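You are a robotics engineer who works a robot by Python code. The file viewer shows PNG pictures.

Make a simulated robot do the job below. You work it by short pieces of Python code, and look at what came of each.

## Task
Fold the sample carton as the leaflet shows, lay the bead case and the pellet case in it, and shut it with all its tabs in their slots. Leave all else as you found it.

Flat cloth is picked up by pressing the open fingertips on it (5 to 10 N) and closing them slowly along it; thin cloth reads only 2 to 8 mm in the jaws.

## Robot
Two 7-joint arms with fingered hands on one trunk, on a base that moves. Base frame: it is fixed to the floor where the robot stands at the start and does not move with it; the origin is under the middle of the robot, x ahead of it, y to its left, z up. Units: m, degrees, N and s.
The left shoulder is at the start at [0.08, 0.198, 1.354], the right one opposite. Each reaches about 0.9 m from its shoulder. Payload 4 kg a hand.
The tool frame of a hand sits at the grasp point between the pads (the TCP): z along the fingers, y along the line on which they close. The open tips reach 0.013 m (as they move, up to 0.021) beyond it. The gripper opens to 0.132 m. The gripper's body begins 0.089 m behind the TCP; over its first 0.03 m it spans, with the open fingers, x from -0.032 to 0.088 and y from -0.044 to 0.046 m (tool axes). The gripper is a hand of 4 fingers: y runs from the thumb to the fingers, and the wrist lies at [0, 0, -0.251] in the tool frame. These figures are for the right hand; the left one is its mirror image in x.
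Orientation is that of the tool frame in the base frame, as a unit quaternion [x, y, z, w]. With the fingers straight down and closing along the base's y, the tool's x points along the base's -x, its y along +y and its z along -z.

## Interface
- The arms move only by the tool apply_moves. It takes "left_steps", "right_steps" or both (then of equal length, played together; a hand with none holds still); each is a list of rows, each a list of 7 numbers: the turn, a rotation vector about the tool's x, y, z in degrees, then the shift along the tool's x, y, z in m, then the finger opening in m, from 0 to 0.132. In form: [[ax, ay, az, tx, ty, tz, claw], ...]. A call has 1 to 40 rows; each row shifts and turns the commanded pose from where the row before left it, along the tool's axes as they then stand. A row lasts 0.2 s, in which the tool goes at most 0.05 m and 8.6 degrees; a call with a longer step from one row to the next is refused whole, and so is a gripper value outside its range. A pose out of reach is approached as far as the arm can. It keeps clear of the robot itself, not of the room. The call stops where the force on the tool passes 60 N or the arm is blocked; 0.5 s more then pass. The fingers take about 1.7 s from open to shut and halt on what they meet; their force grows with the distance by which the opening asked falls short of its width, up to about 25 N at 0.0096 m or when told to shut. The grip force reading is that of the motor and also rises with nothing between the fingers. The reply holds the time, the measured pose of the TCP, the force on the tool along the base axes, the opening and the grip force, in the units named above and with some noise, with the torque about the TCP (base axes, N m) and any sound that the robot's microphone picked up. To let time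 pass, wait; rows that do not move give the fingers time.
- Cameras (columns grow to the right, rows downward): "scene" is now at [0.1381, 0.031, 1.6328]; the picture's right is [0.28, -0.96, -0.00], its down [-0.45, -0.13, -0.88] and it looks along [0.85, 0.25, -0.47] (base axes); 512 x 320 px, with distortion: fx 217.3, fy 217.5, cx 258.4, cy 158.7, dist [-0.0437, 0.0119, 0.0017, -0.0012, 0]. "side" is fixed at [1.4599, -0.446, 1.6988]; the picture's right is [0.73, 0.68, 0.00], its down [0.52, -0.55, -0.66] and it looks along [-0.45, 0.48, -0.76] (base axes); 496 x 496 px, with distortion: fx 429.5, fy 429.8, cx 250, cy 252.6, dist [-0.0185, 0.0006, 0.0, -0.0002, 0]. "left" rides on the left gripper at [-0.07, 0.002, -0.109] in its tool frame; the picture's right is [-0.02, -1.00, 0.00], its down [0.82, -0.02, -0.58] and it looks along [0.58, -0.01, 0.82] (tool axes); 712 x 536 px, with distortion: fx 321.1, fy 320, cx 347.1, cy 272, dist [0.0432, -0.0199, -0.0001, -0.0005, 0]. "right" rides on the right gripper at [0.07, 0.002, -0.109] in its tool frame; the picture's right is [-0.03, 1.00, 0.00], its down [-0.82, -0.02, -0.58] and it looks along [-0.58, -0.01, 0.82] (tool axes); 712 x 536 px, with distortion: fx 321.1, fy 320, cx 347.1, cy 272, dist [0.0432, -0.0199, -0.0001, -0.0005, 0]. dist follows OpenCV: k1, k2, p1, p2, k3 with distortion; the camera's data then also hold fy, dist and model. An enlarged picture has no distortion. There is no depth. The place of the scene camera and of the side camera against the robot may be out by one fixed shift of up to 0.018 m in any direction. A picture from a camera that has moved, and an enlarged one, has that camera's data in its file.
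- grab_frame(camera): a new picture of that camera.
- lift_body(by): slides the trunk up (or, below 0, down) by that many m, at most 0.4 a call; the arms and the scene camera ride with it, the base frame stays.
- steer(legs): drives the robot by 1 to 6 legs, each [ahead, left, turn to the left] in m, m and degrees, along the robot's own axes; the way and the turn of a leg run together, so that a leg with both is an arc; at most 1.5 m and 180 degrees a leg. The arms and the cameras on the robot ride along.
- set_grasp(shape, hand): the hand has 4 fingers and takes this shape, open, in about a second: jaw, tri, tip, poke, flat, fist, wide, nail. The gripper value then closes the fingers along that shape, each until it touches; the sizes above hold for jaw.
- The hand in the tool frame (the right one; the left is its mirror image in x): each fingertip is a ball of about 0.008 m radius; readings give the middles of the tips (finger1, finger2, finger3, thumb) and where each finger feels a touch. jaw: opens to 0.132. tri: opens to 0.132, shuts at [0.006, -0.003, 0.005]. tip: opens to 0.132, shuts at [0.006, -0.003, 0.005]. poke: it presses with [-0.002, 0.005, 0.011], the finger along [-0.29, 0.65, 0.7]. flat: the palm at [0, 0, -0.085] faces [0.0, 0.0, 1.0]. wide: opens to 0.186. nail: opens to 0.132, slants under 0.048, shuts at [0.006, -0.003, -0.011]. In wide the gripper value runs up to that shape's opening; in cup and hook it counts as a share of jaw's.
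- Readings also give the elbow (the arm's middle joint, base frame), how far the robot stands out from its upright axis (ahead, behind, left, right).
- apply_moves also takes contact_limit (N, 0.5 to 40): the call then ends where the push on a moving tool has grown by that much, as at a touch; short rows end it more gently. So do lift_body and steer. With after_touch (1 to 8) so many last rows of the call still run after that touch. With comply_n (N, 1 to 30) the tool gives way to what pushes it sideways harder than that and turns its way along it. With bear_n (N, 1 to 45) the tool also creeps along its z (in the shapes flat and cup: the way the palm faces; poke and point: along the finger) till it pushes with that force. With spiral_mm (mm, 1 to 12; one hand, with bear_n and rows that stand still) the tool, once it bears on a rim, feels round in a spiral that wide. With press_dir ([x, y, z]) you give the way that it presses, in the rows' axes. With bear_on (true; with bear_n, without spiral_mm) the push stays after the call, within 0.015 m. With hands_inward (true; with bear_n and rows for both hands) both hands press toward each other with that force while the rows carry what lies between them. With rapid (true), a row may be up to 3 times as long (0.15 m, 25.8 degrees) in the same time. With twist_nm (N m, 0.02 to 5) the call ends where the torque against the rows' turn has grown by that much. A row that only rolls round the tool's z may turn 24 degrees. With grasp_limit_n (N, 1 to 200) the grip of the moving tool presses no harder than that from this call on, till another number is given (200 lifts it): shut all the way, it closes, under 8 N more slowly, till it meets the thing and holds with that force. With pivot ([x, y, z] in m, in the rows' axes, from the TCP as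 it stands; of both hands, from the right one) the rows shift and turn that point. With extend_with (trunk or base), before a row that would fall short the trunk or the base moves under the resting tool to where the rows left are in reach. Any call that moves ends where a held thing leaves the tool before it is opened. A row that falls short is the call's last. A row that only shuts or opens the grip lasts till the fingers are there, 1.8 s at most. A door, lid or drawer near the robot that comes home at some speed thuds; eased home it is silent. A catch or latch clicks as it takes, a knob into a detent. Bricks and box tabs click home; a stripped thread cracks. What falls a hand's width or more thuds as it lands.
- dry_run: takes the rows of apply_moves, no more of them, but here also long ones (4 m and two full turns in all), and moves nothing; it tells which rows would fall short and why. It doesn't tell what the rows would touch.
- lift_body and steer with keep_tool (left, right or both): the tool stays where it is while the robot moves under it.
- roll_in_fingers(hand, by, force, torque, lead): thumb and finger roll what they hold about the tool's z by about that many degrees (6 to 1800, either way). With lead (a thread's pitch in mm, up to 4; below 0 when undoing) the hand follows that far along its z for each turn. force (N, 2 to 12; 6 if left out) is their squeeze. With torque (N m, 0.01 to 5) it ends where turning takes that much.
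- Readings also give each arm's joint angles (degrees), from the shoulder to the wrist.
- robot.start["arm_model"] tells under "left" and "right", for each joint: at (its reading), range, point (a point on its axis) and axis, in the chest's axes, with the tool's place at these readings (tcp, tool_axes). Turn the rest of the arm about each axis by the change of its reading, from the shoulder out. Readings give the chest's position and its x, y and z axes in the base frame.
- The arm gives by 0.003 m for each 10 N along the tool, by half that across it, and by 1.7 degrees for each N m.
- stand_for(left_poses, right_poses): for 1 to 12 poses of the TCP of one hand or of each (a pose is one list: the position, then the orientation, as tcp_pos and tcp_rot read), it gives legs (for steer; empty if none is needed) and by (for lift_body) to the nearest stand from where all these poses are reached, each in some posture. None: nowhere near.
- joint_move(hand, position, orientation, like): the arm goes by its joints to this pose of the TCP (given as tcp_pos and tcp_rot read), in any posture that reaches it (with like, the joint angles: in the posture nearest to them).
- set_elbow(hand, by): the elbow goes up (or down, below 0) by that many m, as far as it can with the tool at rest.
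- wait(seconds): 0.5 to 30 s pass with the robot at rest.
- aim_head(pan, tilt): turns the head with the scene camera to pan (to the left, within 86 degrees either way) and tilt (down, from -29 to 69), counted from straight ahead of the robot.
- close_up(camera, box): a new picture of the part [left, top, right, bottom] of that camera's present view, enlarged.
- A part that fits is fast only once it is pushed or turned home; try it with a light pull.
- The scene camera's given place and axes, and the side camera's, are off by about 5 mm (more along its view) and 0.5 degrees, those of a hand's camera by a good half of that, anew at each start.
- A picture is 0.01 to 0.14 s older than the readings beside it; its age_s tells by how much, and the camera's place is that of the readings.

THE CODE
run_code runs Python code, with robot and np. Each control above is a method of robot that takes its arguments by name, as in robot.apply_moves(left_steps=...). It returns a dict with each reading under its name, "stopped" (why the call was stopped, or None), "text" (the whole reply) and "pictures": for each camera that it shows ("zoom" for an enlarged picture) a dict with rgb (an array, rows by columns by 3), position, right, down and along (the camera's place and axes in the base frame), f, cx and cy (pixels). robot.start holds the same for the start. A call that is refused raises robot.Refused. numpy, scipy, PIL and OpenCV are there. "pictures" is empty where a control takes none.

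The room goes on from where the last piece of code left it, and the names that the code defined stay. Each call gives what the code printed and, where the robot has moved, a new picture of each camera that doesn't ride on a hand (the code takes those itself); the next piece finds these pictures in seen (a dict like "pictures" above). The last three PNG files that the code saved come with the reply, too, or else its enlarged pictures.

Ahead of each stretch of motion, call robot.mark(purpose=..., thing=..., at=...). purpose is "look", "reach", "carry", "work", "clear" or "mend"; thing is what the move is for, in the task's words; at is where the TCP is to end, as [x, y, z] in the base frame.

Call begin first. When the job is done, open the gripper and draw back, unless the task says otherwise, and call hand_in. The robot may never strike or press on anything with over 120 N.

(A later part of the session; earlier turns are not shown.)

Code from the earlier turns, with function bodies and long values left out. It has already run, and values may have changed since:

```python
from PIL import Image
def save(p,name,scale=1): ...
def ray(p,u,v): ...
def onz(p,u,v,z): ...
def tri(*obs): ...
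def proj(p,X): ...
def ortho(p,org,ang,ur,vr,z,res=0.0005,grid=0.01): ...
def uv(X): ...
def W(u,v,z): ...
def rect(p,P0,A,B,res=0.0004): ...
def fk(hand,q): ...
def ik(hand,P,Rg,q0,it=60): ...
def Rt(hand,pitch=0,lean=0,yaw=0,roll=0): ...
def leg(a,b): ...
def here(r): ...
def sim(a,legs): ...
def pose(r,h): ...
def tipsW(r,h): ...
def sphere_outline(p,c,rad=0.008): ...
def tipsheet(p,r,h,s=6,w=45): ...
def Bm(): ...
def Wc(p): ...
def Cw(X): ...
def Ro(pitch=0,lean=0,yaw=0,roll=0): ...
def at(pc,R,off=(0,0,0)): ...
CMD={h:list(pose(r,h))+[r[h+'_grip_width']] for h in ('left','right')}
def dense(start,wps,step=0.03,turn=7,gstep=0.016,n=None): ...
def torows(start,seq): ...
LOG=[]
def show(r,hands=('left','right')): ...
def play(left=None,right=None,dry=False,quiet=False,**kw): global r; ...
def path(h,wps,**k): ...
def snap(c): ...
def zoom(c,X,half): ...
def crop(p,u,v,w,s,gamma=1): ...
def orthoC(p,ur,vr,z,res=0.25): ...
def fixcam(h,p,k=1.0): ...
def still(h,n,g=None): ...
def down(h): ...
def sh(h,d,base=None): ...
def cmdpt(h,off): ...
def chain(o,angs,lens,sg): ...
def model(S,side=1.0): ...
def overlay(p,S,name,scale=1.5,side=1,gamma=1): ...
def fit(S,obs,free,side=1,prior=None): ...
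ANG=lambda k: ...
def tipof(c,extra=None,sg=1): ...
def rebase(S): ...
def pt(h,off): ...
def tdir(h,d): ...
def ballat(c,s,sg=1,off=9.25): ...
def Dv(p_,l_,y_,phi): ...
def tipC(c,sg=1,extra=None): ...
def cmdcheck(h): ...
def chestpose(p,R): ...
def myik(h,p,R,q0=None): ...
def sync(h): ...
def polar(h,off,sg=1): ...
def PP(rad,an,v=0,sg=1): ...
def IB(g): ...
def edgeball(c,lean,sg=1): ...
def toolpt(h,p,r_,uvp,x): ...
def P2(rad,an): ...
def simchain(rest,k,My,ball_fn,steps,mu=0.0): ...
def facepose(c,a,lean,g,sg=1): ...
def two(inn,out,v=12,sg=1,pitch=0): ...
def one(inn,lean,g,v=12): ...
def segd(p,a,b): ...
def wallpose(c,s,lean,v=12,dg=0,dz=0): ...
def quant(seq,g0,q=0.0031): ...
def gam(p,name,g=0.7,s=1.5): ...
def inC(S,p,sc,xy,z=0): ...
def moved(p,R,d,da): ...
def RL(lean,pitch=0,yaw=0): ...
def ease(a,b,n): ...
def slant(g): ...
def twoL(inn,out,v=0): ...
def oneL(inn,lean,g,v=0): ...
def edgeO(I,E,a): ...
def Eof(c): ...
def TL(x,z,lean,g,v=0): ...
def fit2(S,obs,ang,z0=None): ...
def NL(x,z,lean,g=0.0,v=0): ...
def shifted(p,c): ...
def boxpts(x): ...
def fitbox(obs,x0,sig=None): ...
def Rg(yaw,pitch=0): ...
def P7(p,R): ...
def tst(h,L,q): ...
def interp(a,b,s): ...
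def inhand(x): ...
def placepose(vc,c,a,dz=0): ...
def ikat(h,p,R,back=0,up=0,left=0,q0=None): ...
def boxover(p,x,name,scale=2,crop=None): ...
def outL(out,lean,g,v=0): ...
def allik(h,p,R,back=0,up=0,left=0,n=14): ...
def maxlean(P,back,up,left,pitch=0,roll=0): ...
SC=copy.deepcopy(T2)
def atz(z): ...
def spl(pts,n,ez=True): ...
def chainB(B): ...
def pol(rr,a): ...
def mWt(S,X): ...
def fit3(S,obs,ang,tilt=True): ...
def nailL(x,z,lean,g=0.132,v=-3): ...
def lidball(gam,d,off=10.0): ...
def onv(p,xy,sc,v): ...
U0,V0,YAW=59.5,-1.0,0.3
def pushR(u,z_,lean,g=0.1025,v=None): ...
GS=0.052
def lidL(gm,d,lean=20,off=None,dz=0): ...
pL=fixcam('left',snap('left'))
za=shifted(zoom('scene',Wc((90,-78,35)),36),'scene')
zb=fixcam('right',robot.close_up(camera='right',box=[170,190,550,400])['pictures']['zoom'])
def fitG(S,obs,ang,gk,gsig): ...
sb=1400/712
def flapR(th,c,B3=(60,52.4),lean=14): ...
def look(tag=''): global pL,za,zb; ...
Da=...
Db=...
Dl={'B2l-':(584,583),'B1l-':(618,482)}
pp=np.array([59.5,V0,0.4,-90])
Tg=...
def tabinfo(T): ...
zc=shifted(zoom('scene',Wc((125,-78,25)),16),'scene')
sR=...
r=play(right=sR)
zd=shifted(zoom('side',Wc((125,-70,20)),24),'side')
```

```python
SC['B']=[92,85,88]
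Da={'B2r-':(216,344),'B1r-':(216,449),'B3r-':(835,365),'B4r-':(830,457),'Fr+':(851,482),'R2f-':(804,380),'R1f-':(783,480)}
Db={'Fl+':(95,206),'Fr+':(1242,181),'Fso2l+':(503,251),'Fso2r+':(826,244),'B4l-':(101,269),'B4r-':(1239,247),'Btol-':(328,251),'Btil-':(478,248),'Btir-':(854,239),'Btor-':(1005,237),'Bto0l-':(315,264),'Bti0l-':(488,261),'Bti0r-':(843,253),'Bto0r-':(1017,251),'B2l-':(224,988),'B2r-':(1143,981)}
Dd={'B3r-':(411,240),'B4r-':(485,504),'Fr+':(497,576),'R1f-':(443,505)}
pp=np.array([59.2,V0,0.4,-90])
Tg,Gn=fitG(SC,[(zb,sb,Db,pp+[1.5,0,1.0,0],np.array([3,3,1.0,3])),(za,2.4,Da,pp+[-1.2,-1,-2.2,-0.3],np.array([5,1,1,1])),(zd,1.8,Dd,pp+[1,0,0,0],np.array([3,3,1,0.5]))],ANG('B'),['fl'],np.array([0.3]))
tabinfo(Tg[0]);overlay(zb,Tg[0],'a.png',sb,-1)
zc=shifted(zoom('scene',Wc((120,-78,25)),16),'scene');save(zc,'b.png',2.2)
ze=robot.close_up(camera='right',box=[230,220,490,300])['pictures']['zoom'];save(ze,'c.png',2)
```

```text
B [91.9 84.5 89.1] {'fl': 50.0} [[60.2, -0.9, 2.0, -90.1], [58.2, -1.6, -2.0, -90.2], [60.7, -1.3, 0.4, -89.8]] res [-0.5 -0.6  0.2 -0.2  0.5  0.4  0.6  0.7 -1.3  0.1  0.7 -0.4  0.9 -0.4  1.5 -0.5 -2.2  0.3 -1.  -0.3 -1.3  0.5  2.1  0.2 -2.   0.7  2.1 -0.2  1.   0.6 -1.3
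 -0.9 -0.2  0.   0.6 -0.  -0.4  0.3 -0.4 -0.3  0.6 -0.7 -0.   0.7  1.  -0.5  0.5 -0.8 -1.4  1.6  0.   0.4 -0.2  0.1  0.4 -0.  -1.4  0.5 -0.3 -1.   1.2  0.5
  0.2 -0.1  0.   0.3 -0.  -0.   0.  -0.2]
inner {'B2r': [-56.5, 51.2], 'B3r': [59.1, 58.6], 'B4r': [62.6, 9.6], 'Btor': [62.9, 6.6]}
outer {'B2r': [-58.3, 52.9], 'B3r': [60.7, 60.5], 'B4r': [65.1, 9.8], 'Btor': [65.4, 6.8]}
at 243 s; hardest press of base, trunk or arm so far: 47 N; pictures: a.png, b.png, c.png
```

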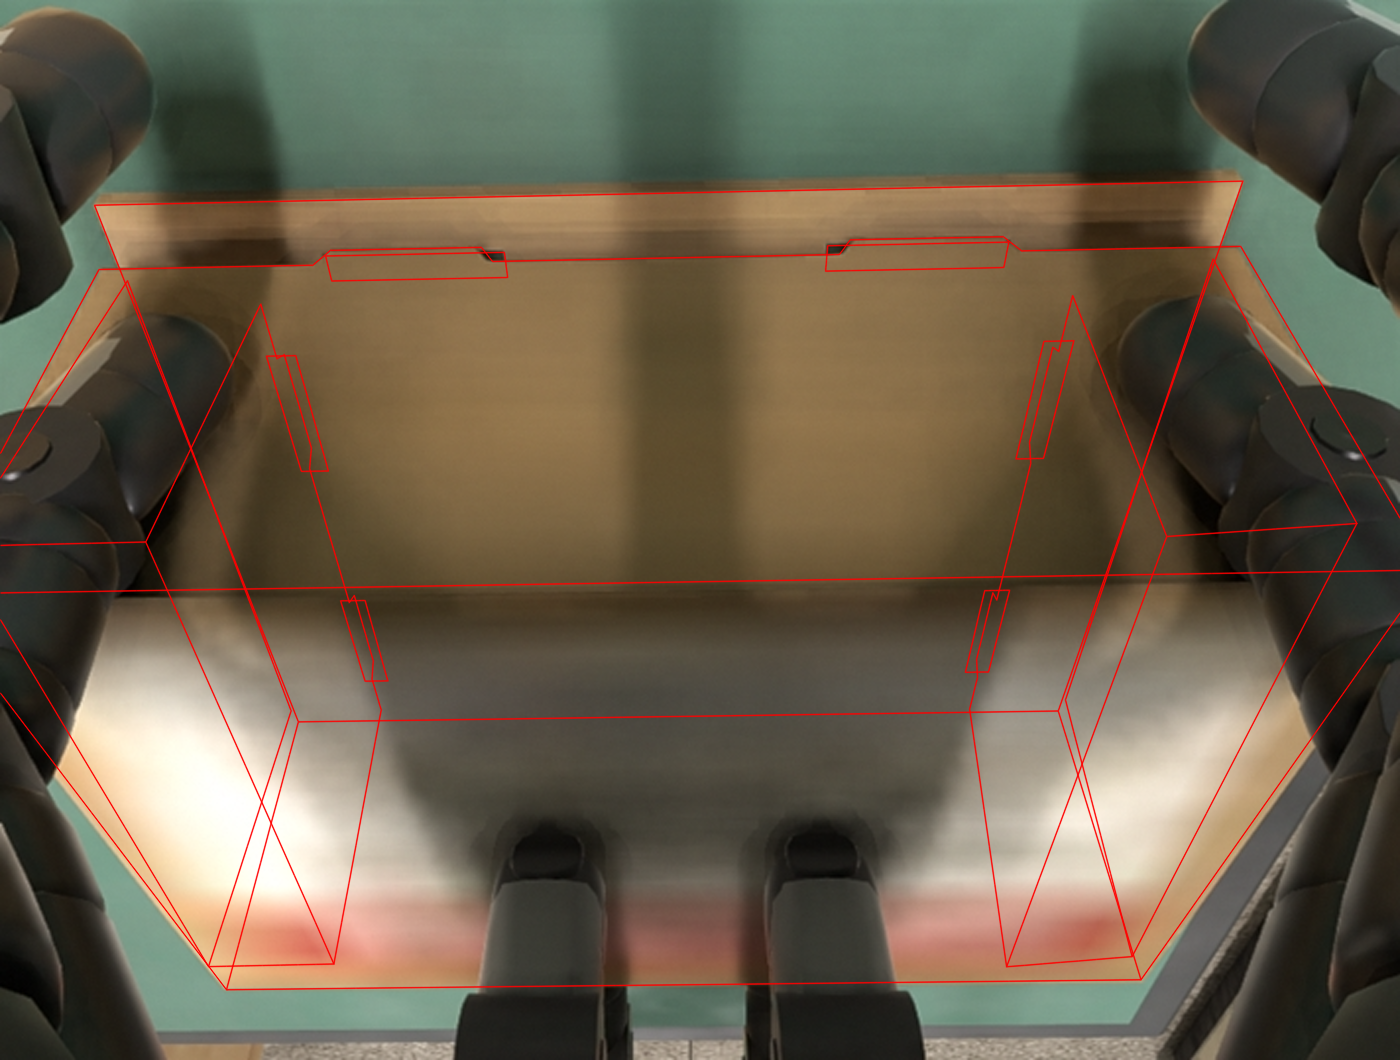

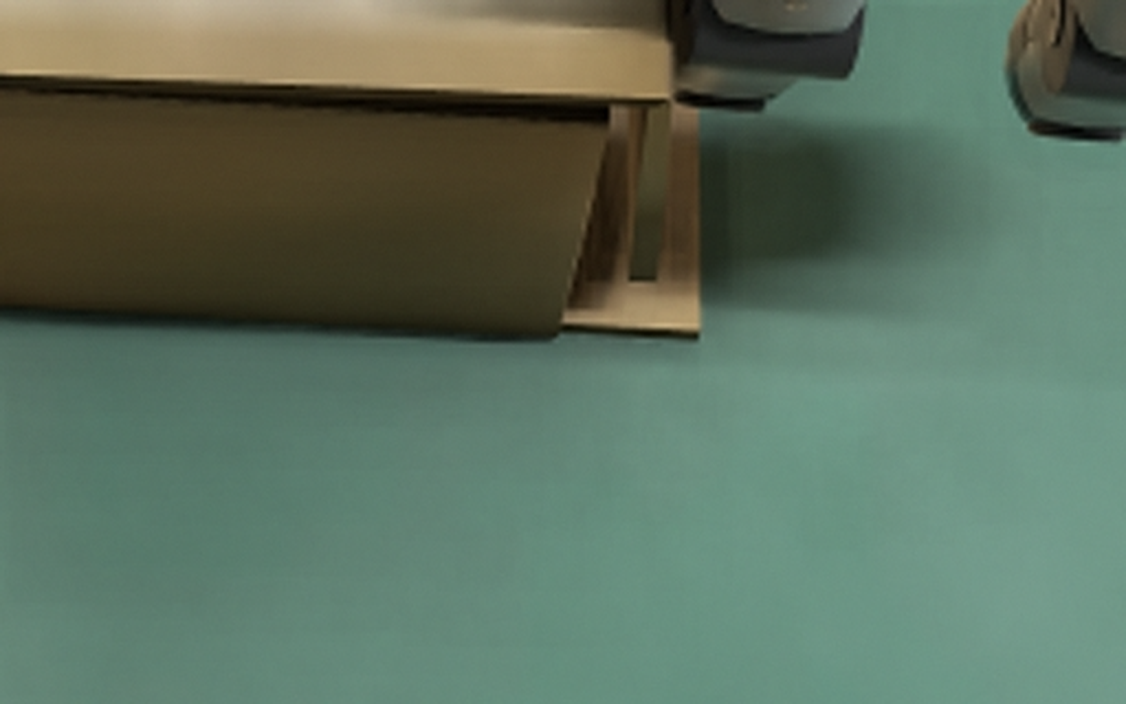

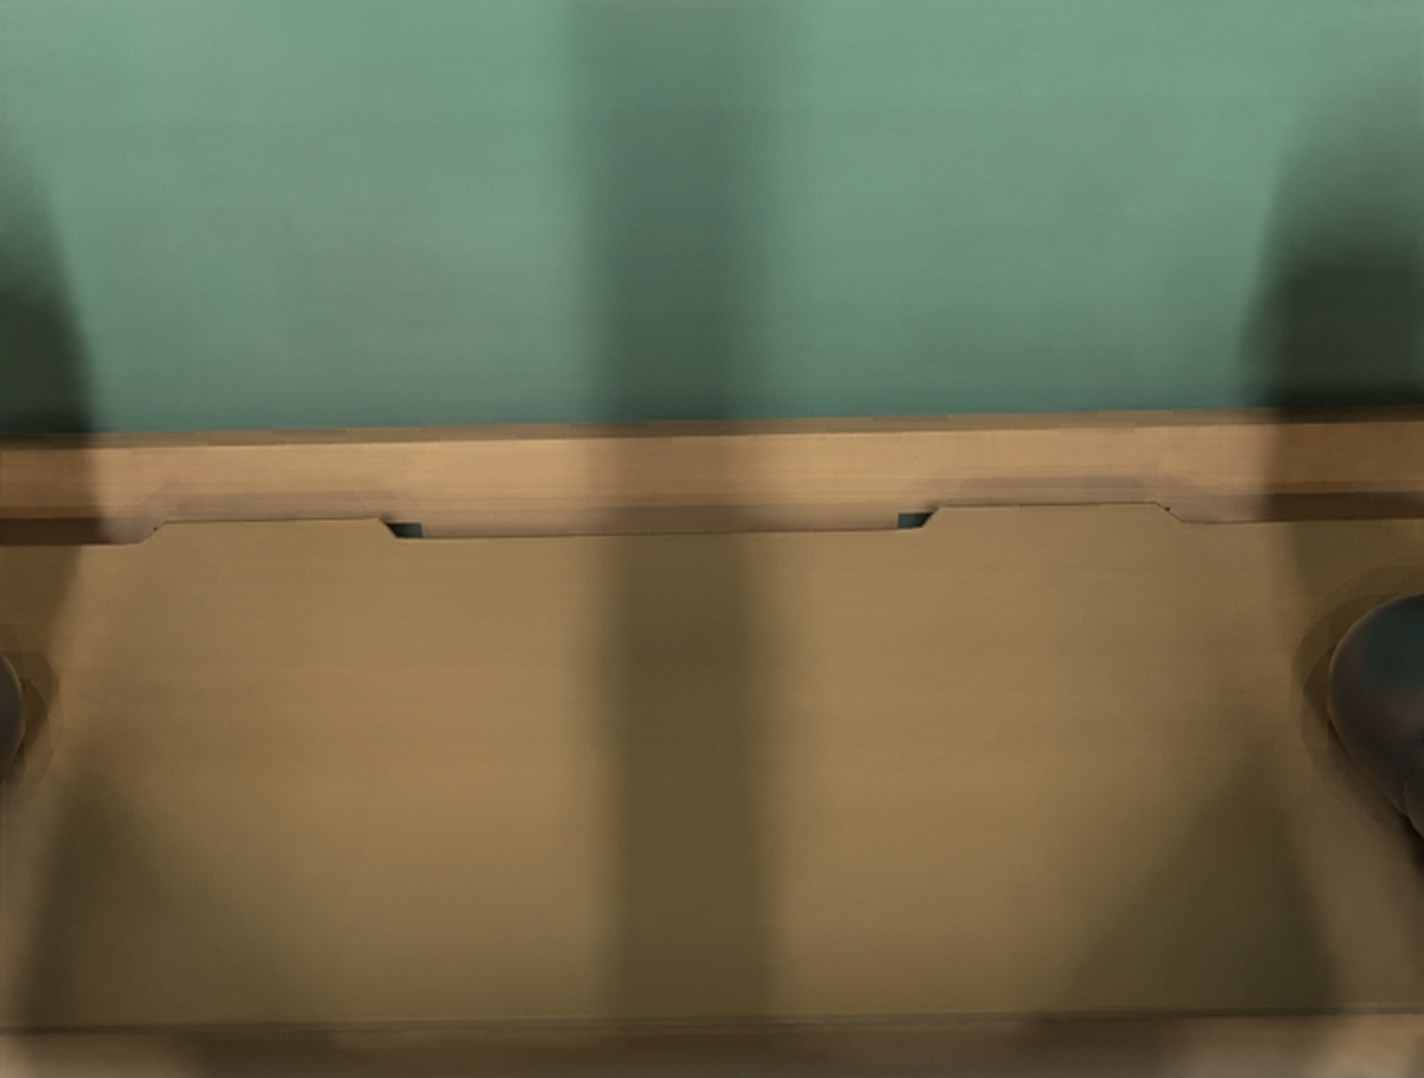

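```python
pts=[(128.4,37.3,6),(128.4,35.4,7.5),(128.4,33.9,8.5),(128.3,33.1,9)]+[(128.3-0.4*k,33.1-0.13*k,9+0.25*k) for k in range(1,11)]
sR=[pushR(u,z_,L,v=V0) for u,z_,L in pts]
L0=tuple(CMD['left']);dzs=[0.8,1.6,2.3,2.7]+[2.7+0.08*k for k in range(1,11)]
sL=[(sh('left',(0,0,-d_)),L0[1],L0[2]) for d_ in dzs]
robot.mark(purpose="work",thing="tabs of the front flap",at=[float(x) for x in sR[-1][0]])
play(left=sL,right=sR,dry=True)
r=play(left=sL,right=sR)
SC['B']=[92,88,91]
look()
zd=shifted(zoom('side',Wc((125,-70,20)),24),'side');save(zd,'c.png',1.8)
```

```text
14 rows: every row is in reach
left fingertips at the last pose, as now bent (base frame): [[0.884, -0.034, 0.924], [0.895, 0.001, 0.924], [0.833, 0.02, 0.901], [0.823, -0.016, 0.901]]
right fingertips at the last pose, as now bent (base frame): [[0.966, -0.099, 0.883], [0.932, -0.09, 0.891], [0.966, 0.024, 0.891], [1.0, 0.013, 0.884]]
t 246.0 stopped None
  left tcp [25.4 -1.4 58.9] cmd-err [-2.   0.1  1.1] 0.7 F [-8.2 -0.2  5.6] T [0.   0.2  0.03] w 0.0525 gf 0.1 q [ -12  -22   72   54   61 -122  -32]
  right tcp [146.8  -1.3  32.3] cmd-err [ 3.8 -0.3 -0.8] 0.2 F [10.  -0.7  0.2] T [-0.09  0.01  0.12] w 0.1037 gf 0.1 q [ -9  -9  42  77 140 138 -40]
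  * left_touch [None, None, [0.0178, -0.0284, 0.007], [-0.0188, -0.0293, 0.0075]]
  * right_touch [None, [-0.0241, 0.0617, 0.0083], [-0.0247, -0.0604, 0.0066], None]
  * left joints allow a turn about the tool's z of [160.0, -210.0]
  * right joints allow a turn about the tool's z of [220.0, -140.0]
  * heard click, click
  * hardest press of base, trunk or arm so far 47 N
  * stops so far 1
[[163.8, -59.1, 23.6], [128.2, -61.7, 30.5], [128.4, 58.1, 31.1], [162.9, 57.3, 23.8]] [[60.2, -19.0, 64.9], [59.2, 16.7, 64.7], [-5.7, 17.3, 42.9], [-5.9, -19.9, 42.2]]
at 246 s; hardest press of base, trunk or arm so far: 47 N; pictures: scene, side, a.png, b.png, c.png
```

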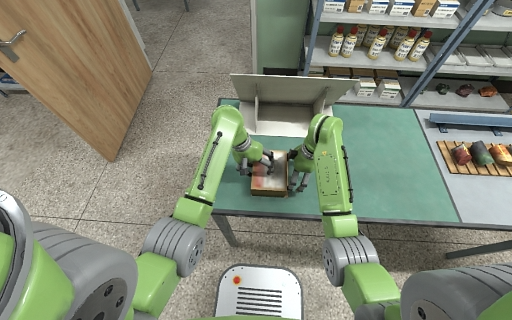

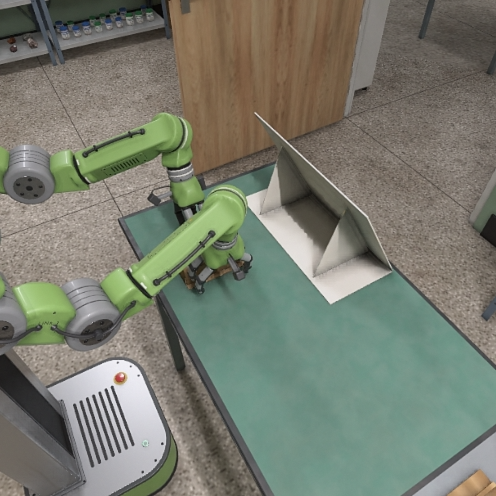

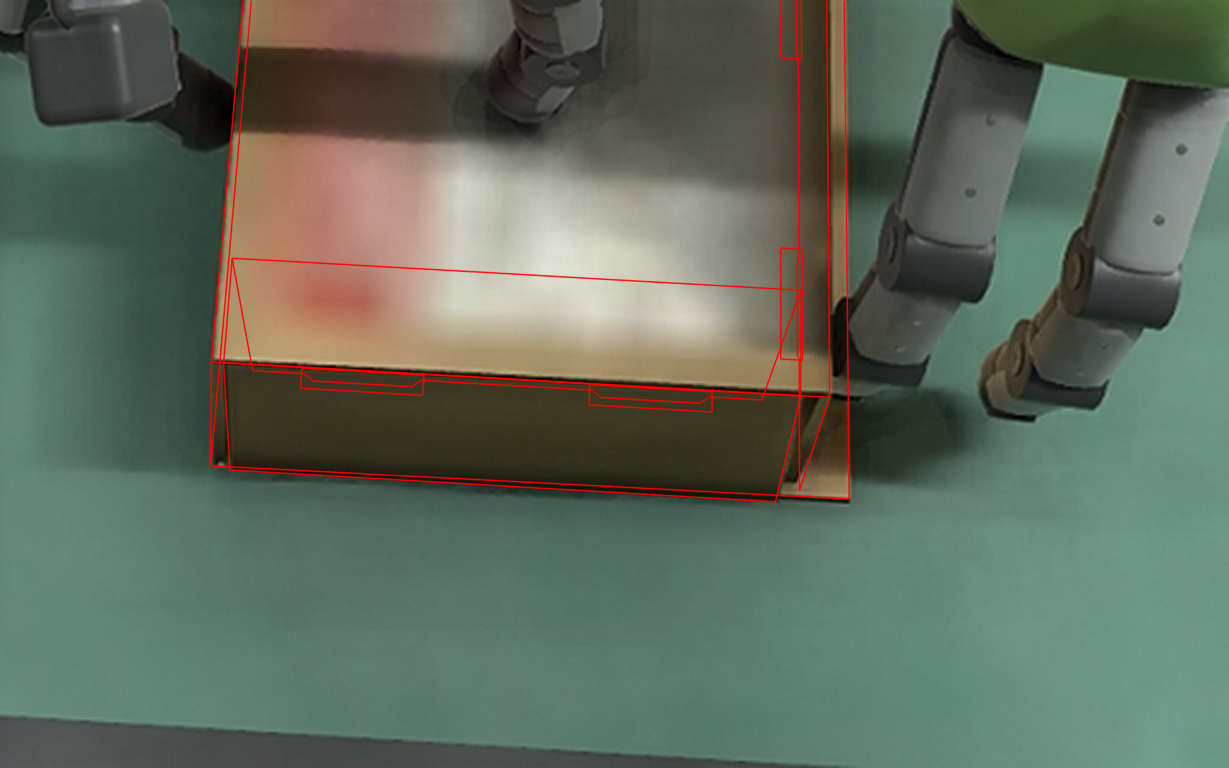

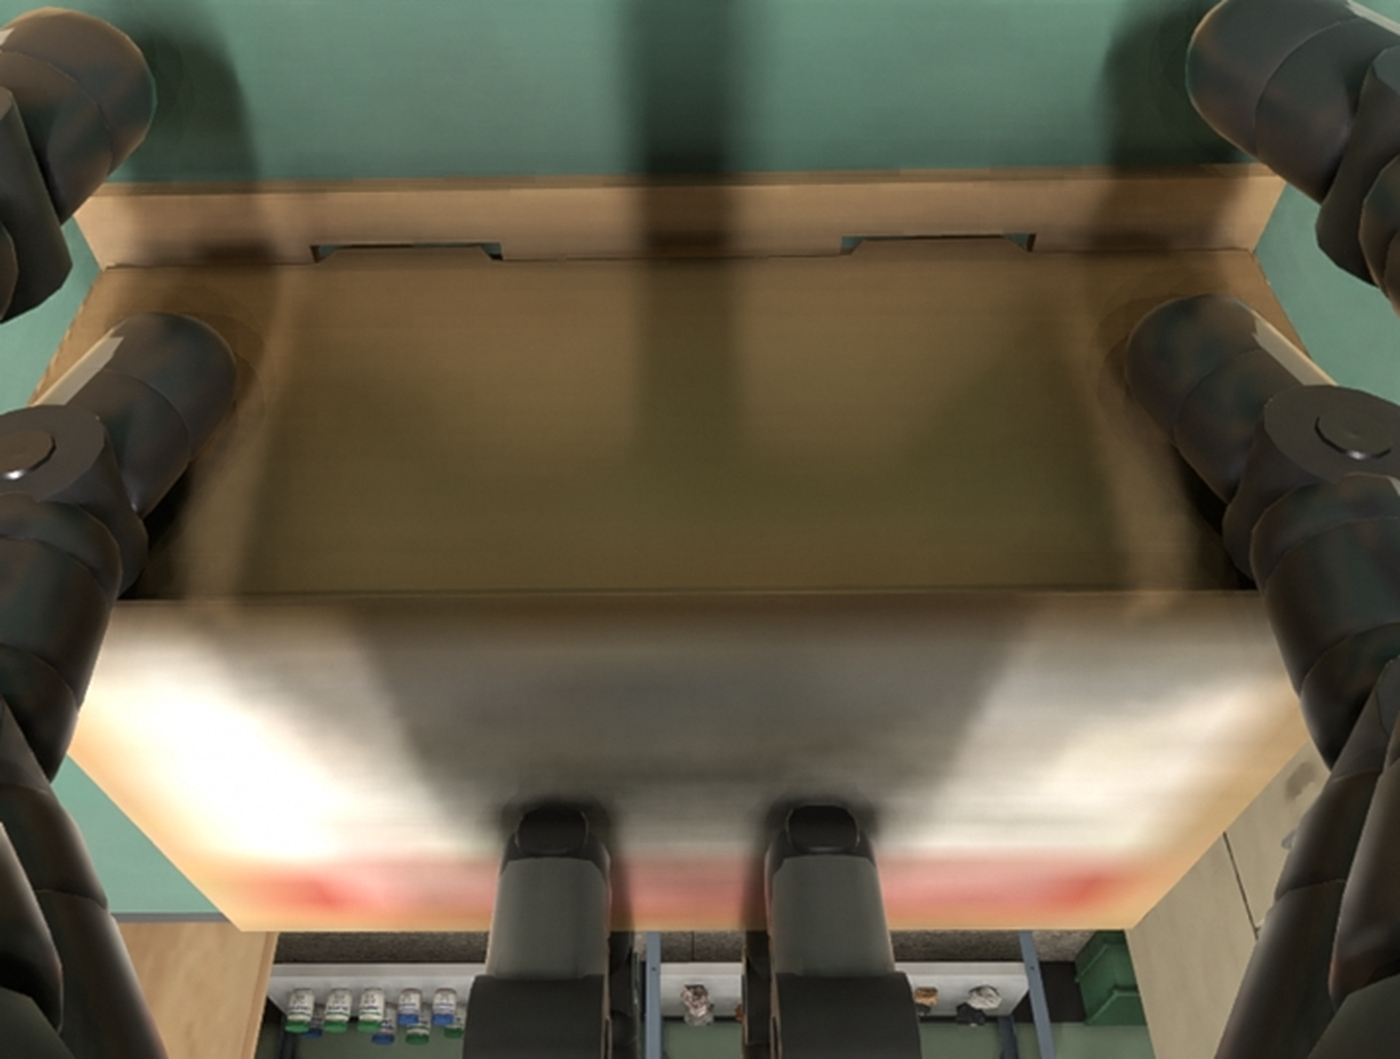

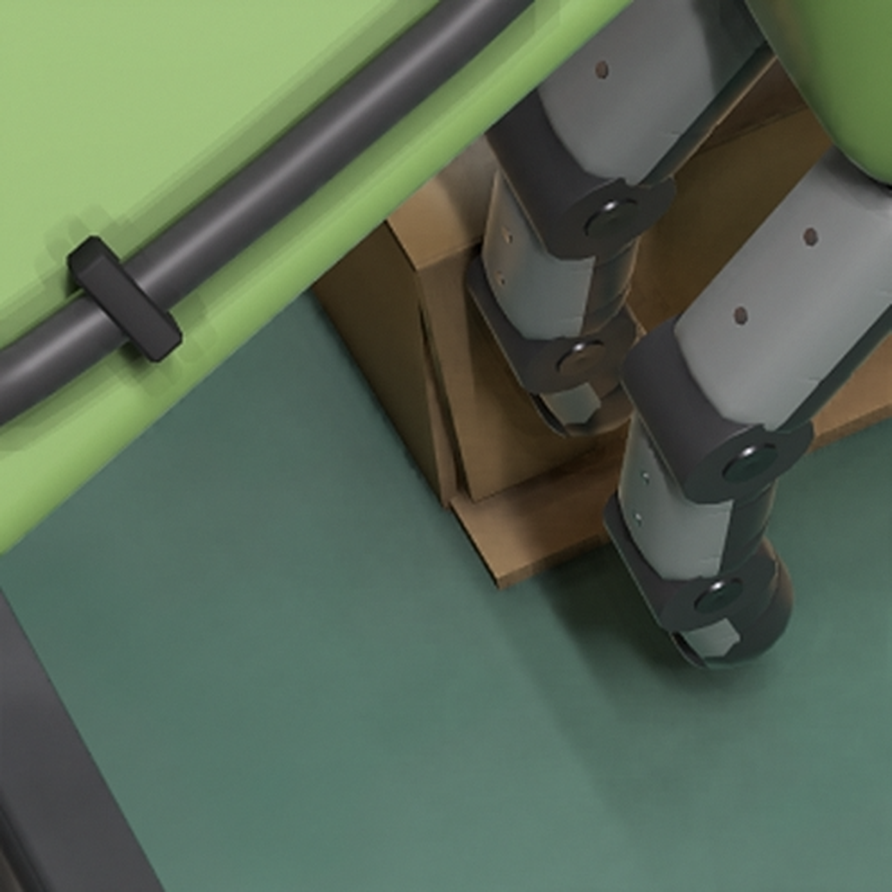

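```python
R0=tuple(CMD['right']);L0=tuple(CMD['left'])
sR=[(sh('right',d_),R0[1],R0[2]) for d_ in ((2,0,0),(4.5,0,0),(8,0,0.3),(14,0,1.5),(21,0,3),(27,0,5),(31,0,7),(33,0,8))]
sL=[(sh('left',d_),L0[1],L0[2]) for d_ in ((-1.5,0,-0.2),(-3.2,0,-0.6),(-4.5,0,-1.4),(-4.8,0,-2.0),(-4.8,0,-2.0),(-5.5,0,3),(-7.5,0,11),(-10,0,19))]
robot.mark(purpose="clear",thing="sample carton",at=[float(x) for x in sL[-1][0]])
play(left=sL,right=sR,dry=True)
r=play(left=sL,right=sR)
look()
zb=robot.close_up(camera='right',box=[220,210,500,420])['pictures']['zoom'];save(zb,'b.png',sb)
zd=shifted(zoom('side',Wc((100,-30,20)),40),'side');save(zd,'c.png',1.8)
```

```text
8 rows: every row is in reach
left fingertips at the last pose, as now bent (base frame): [[0.875, -0.031, 0.942], [0.885, 0.004, 0.943], [0.823, 0.023, 0.92], [0.812, -0.013, 0.92]]
right fingertips at the last pose, as now bent (base frame): [[0.997, -0.109, 0.891], [0.963, -0.101, 0.899], [0.998, 0.013, 0.899], [1.032, 0.003, 0.892]]
t 248.4 stopped None
  left tcp [19.7 -1.4 75.3] cmd-err [ 2.3  0.1 -1.5] 0.3 F [ 0.4 -0.3  0.3] T [ 0.02 -0.03 -0.01] w 0.0515 gf 0.1 q [ -11  -23   76   53   64 -126  -30]
  right tcp [175.9  -1.2  40.5] cmd-err [-0.  -0.2 -0.6] 0.3 F [ 0.6 -0.  -0.5] T [-0.01  0.04  0.02] w 0.1029 gf 0.0 q [ -4 -11  46  77 137 142 -47]
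  * left joints allow a turn about the tool's z of [170.0, -210.0]
  * right joints allow a turn about the tool's z of [230.0, -130.0]
  * hardest press of base, trunk or arm so far 47 N
  * stops so far 1
[[192.8, -59.0, 31.7], [157.5, -60.7, 38.9], [157.7, 58.2, 39.4], [192.1, 57.4, 32.0]] [[54.5, -19.0, 81.6], [52.8, 15.8, 81.2], [-10.9, 16.5, 58.7], [-10.7, -20.8, 59.7]]
at 248 s; hardest press of base, trunk or arm so far: 47 N; pictures: scene, side, a.png, b.png, c.png
```

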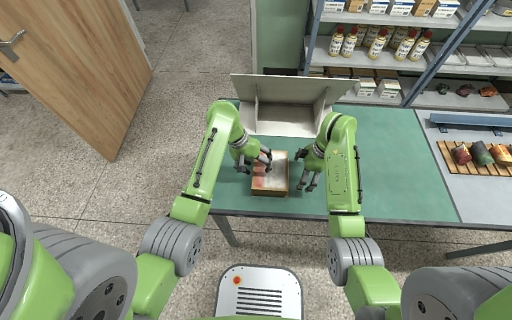

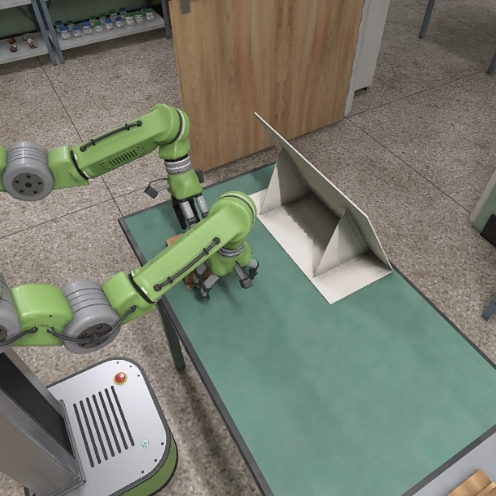

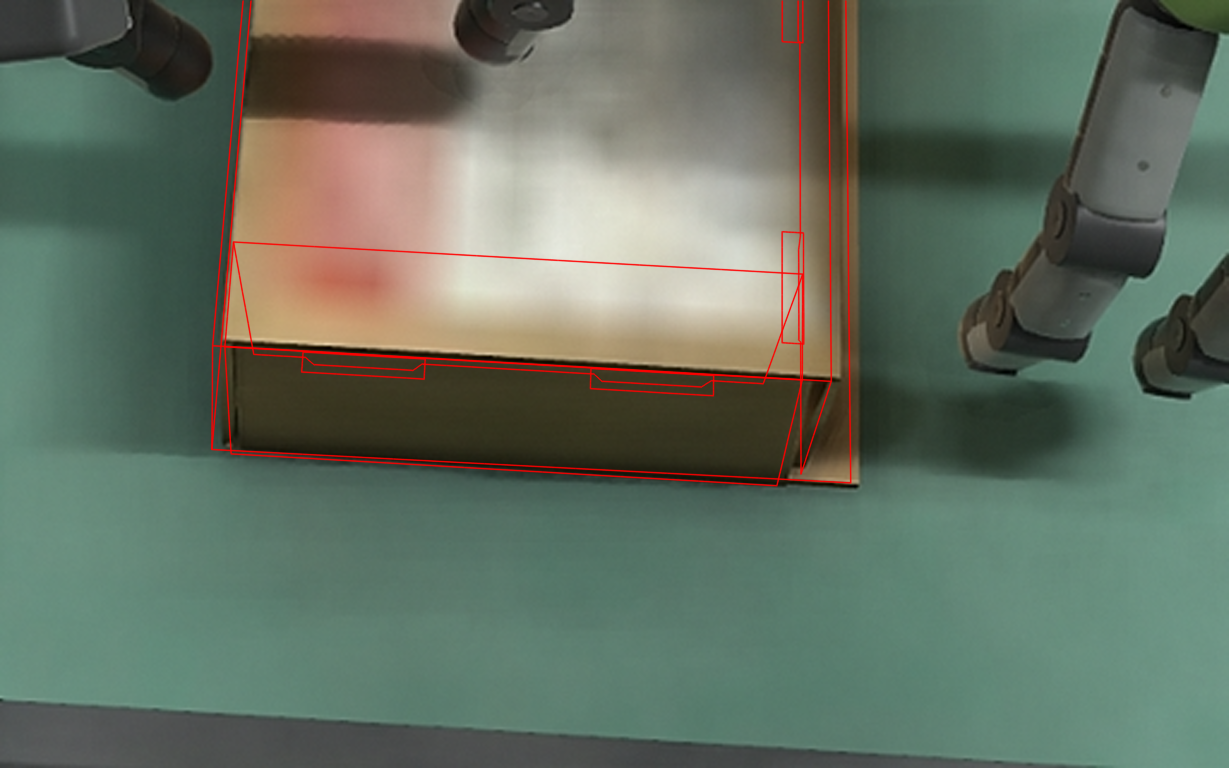

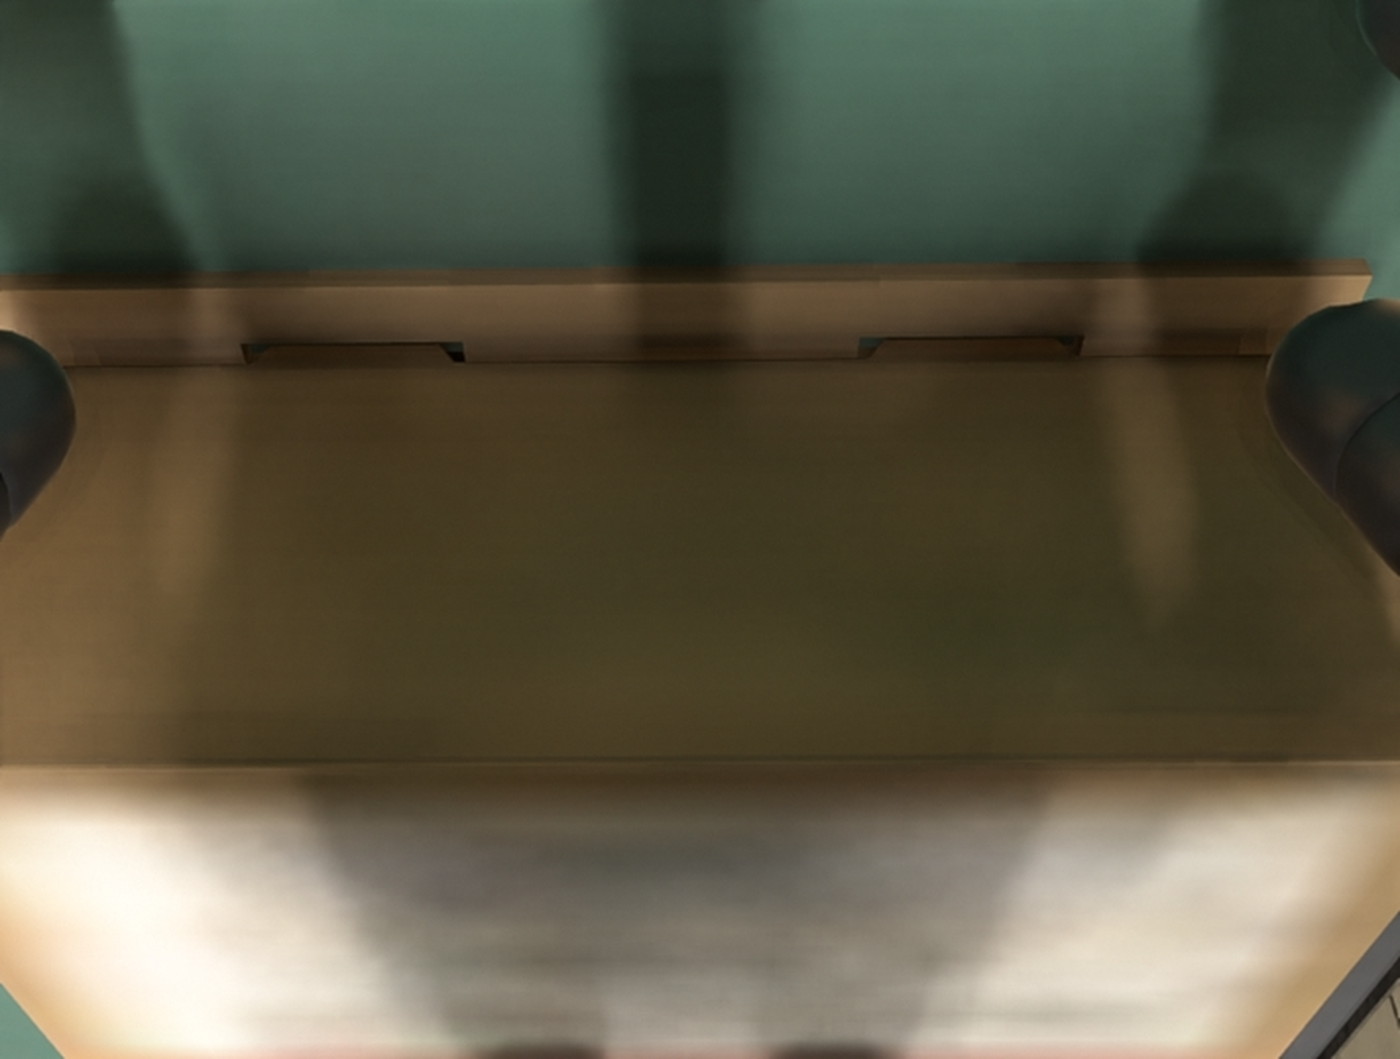

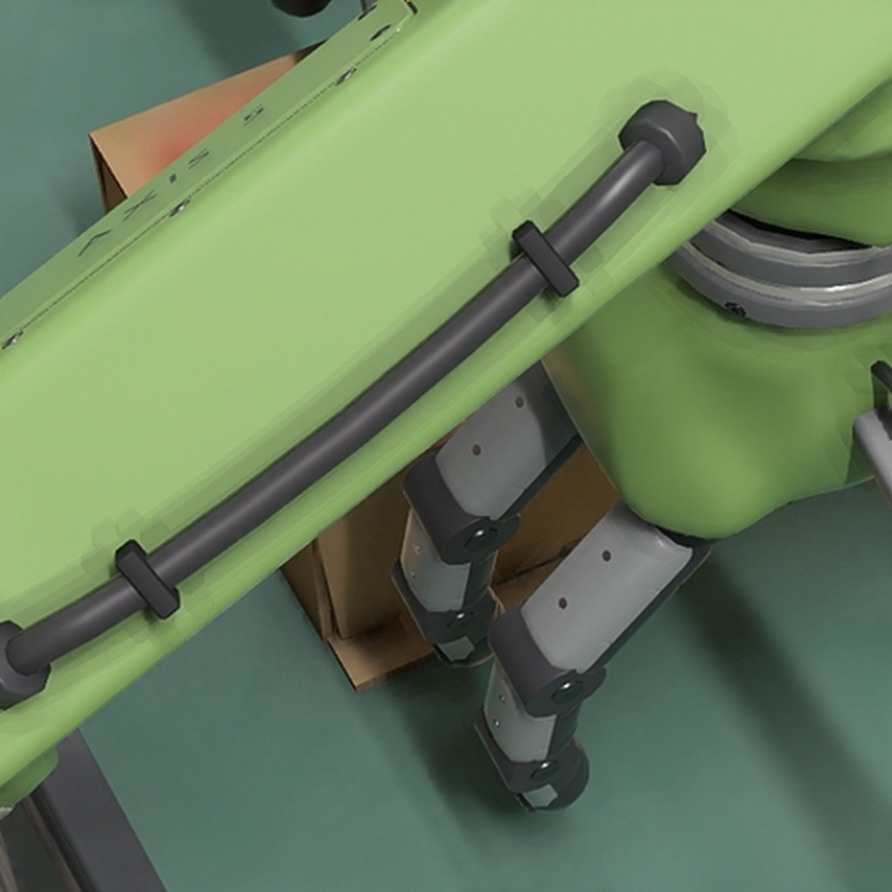

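```python
R0=tuple(CMD['right']);L0=tuple(CMD['left'])
eR_=(Wc((310,-5,120)),R0[1],0.132);eL_=(Wc((-140,-5,130)),L0[1],0.132)
sR=ease(R0,eR_,8);sL=ease(L0,eL_,8)
sL=[(p+np.array([0,0,0.012])*np.sin(np.pi*(k+1)/8),R,GS if k<2 else 0.132) for k,(p,R,g) in enumerate(sL)]
print(ikat('left',eL_[0],eL_[1]),ikat('right',eR_[0],eR_[1]))
robot.mark(purpose="clear",thing="sample carton",at=[float(x) for x in eL_[0]])
d=play(left=sL,right=sR,dry=True)
assert 'every row is in reach' in d['text']
r=play(left=sL,right=sR)
zd=zoom('side',Wc((75,0,25)),42);save(zd,'a.png',2.2)
za=zoom('scene',Wc((65,0,25)),45);save(za,'b.png',2.4)
ps=snap('side');save(ps,'c.png',2)
```

```text
(array([  13,  -26,   89,   47,   81, -148,  -34]), np.float64(0.0003)) (array([ 15, -22,  86,  46, 132, 148, -71]), np.float64(0.0002))
8 rows: every row is in reach
left fingertips at the last pose, as now bent (base frame): [[0.723, 0.011, 0.996], [0.734, 0.046, 0.997], [0.672, 0.064, 0.974], [0.662, 0.029, 0.973]]
right fingertips at the last pose, as now bent (base frame): [[1.125, -0.152, 0.97], [1.091, -0.142, 0.978], [1.125, -0.029, 0.978], [1.159, -0.04, 0.971]]
t 250.6 stopped None
  left tcp [-138.9   -4.3  128.5] cmd-err [ 1.1  0.7 -1.5] 0.3 F [ 0.1  0.  -0.5] T [ 0.02 -0.01 -0.01] w 0.1316 gf 0.0 q [  13  -26   87   50   83 -150  -32]
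  right tcp [311.1  -4.  117.6] cmd-err [ 1.1  1.  -2.4] 0.4 F [-0.9  0.2  0.1] T [-0.01 -0.   -0.04] w 0.1313 gf 0.0 q [ 15 -17  73  60 119 163 -84]
  * left joints allow a turn about the tool's z of [150.0, -210.0]
  * right joints allow a turn about the tool's z of [250.0, -100.0]
  * hardest press of base, trunk or arm so far 47 N
  * stops so far 1
at 251 s; hardest press of base, trunk or arm so far: 47 N; pictures: scene, side, a.png, b.png, c.png
```

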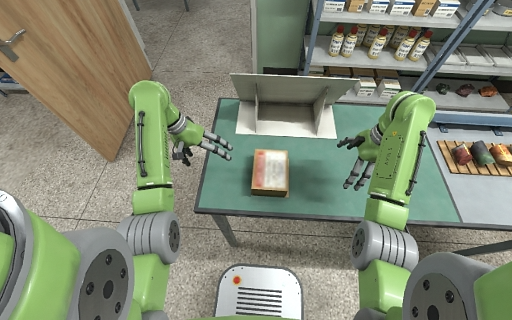

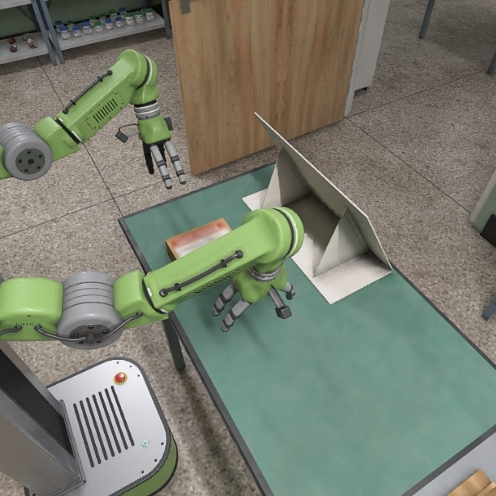

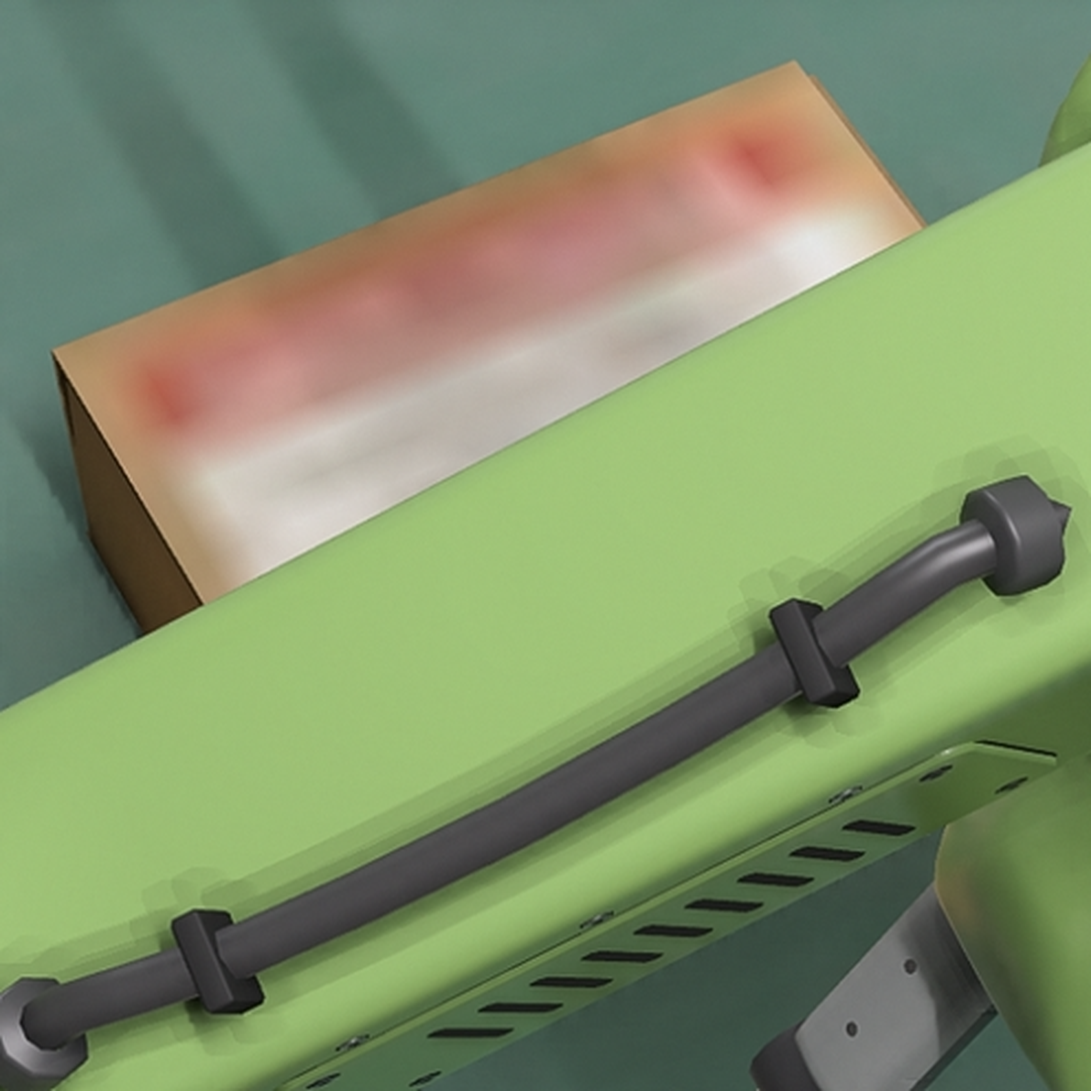

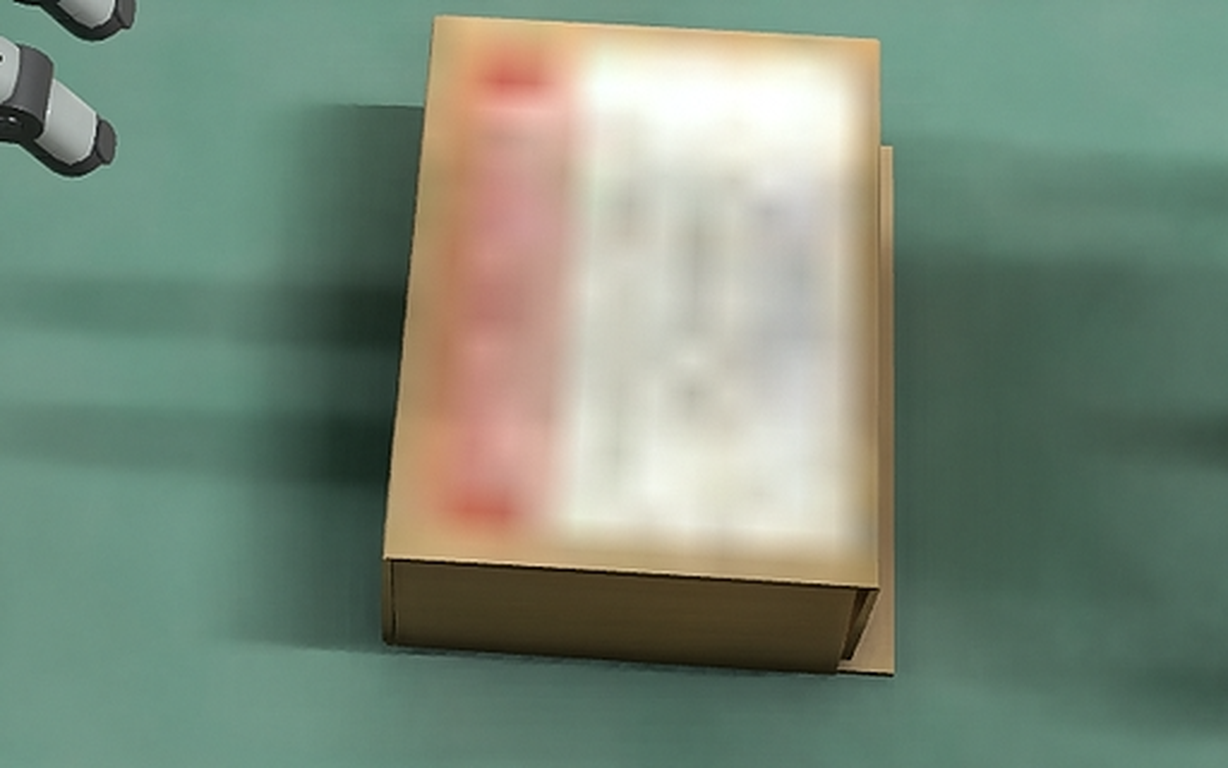

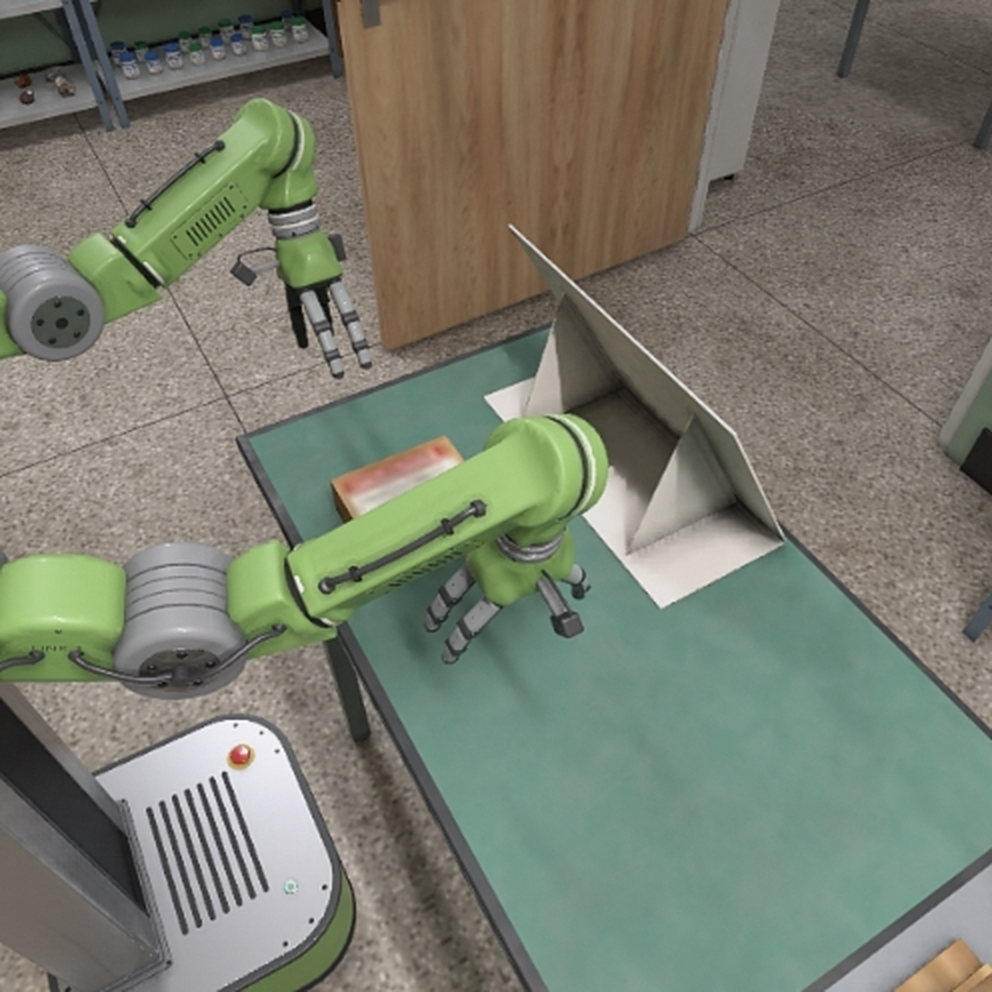

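```python
r=robot.wait(seconds=3);print(r.get('heard'),r['stopped'])
print([(L_['t'],L_['heard']) for L_ in LOG if 'heard' in L_])
ze=zoom('right',Wc((120,0,20)),95);save(ze,'a.png',2)
s0=robot.start['pictures']['side']['rgb'];s1=snap('side')['rgb']
Image.fromarray(np.hstack([s0,s1])).resize((1686,843),Image.LANCZOS).save('b.png')
zl=snap('left');save(zl,'c.png',1.4)
```

```text
None None
[(104.7, 'click, click'), (160.7, 'click, click'), (246.0, 'click, click')]
at 254 s; hardest press of base, trunk or arm so far: 47 N; pictures: scene, side, a.png, b.png, c.png
```

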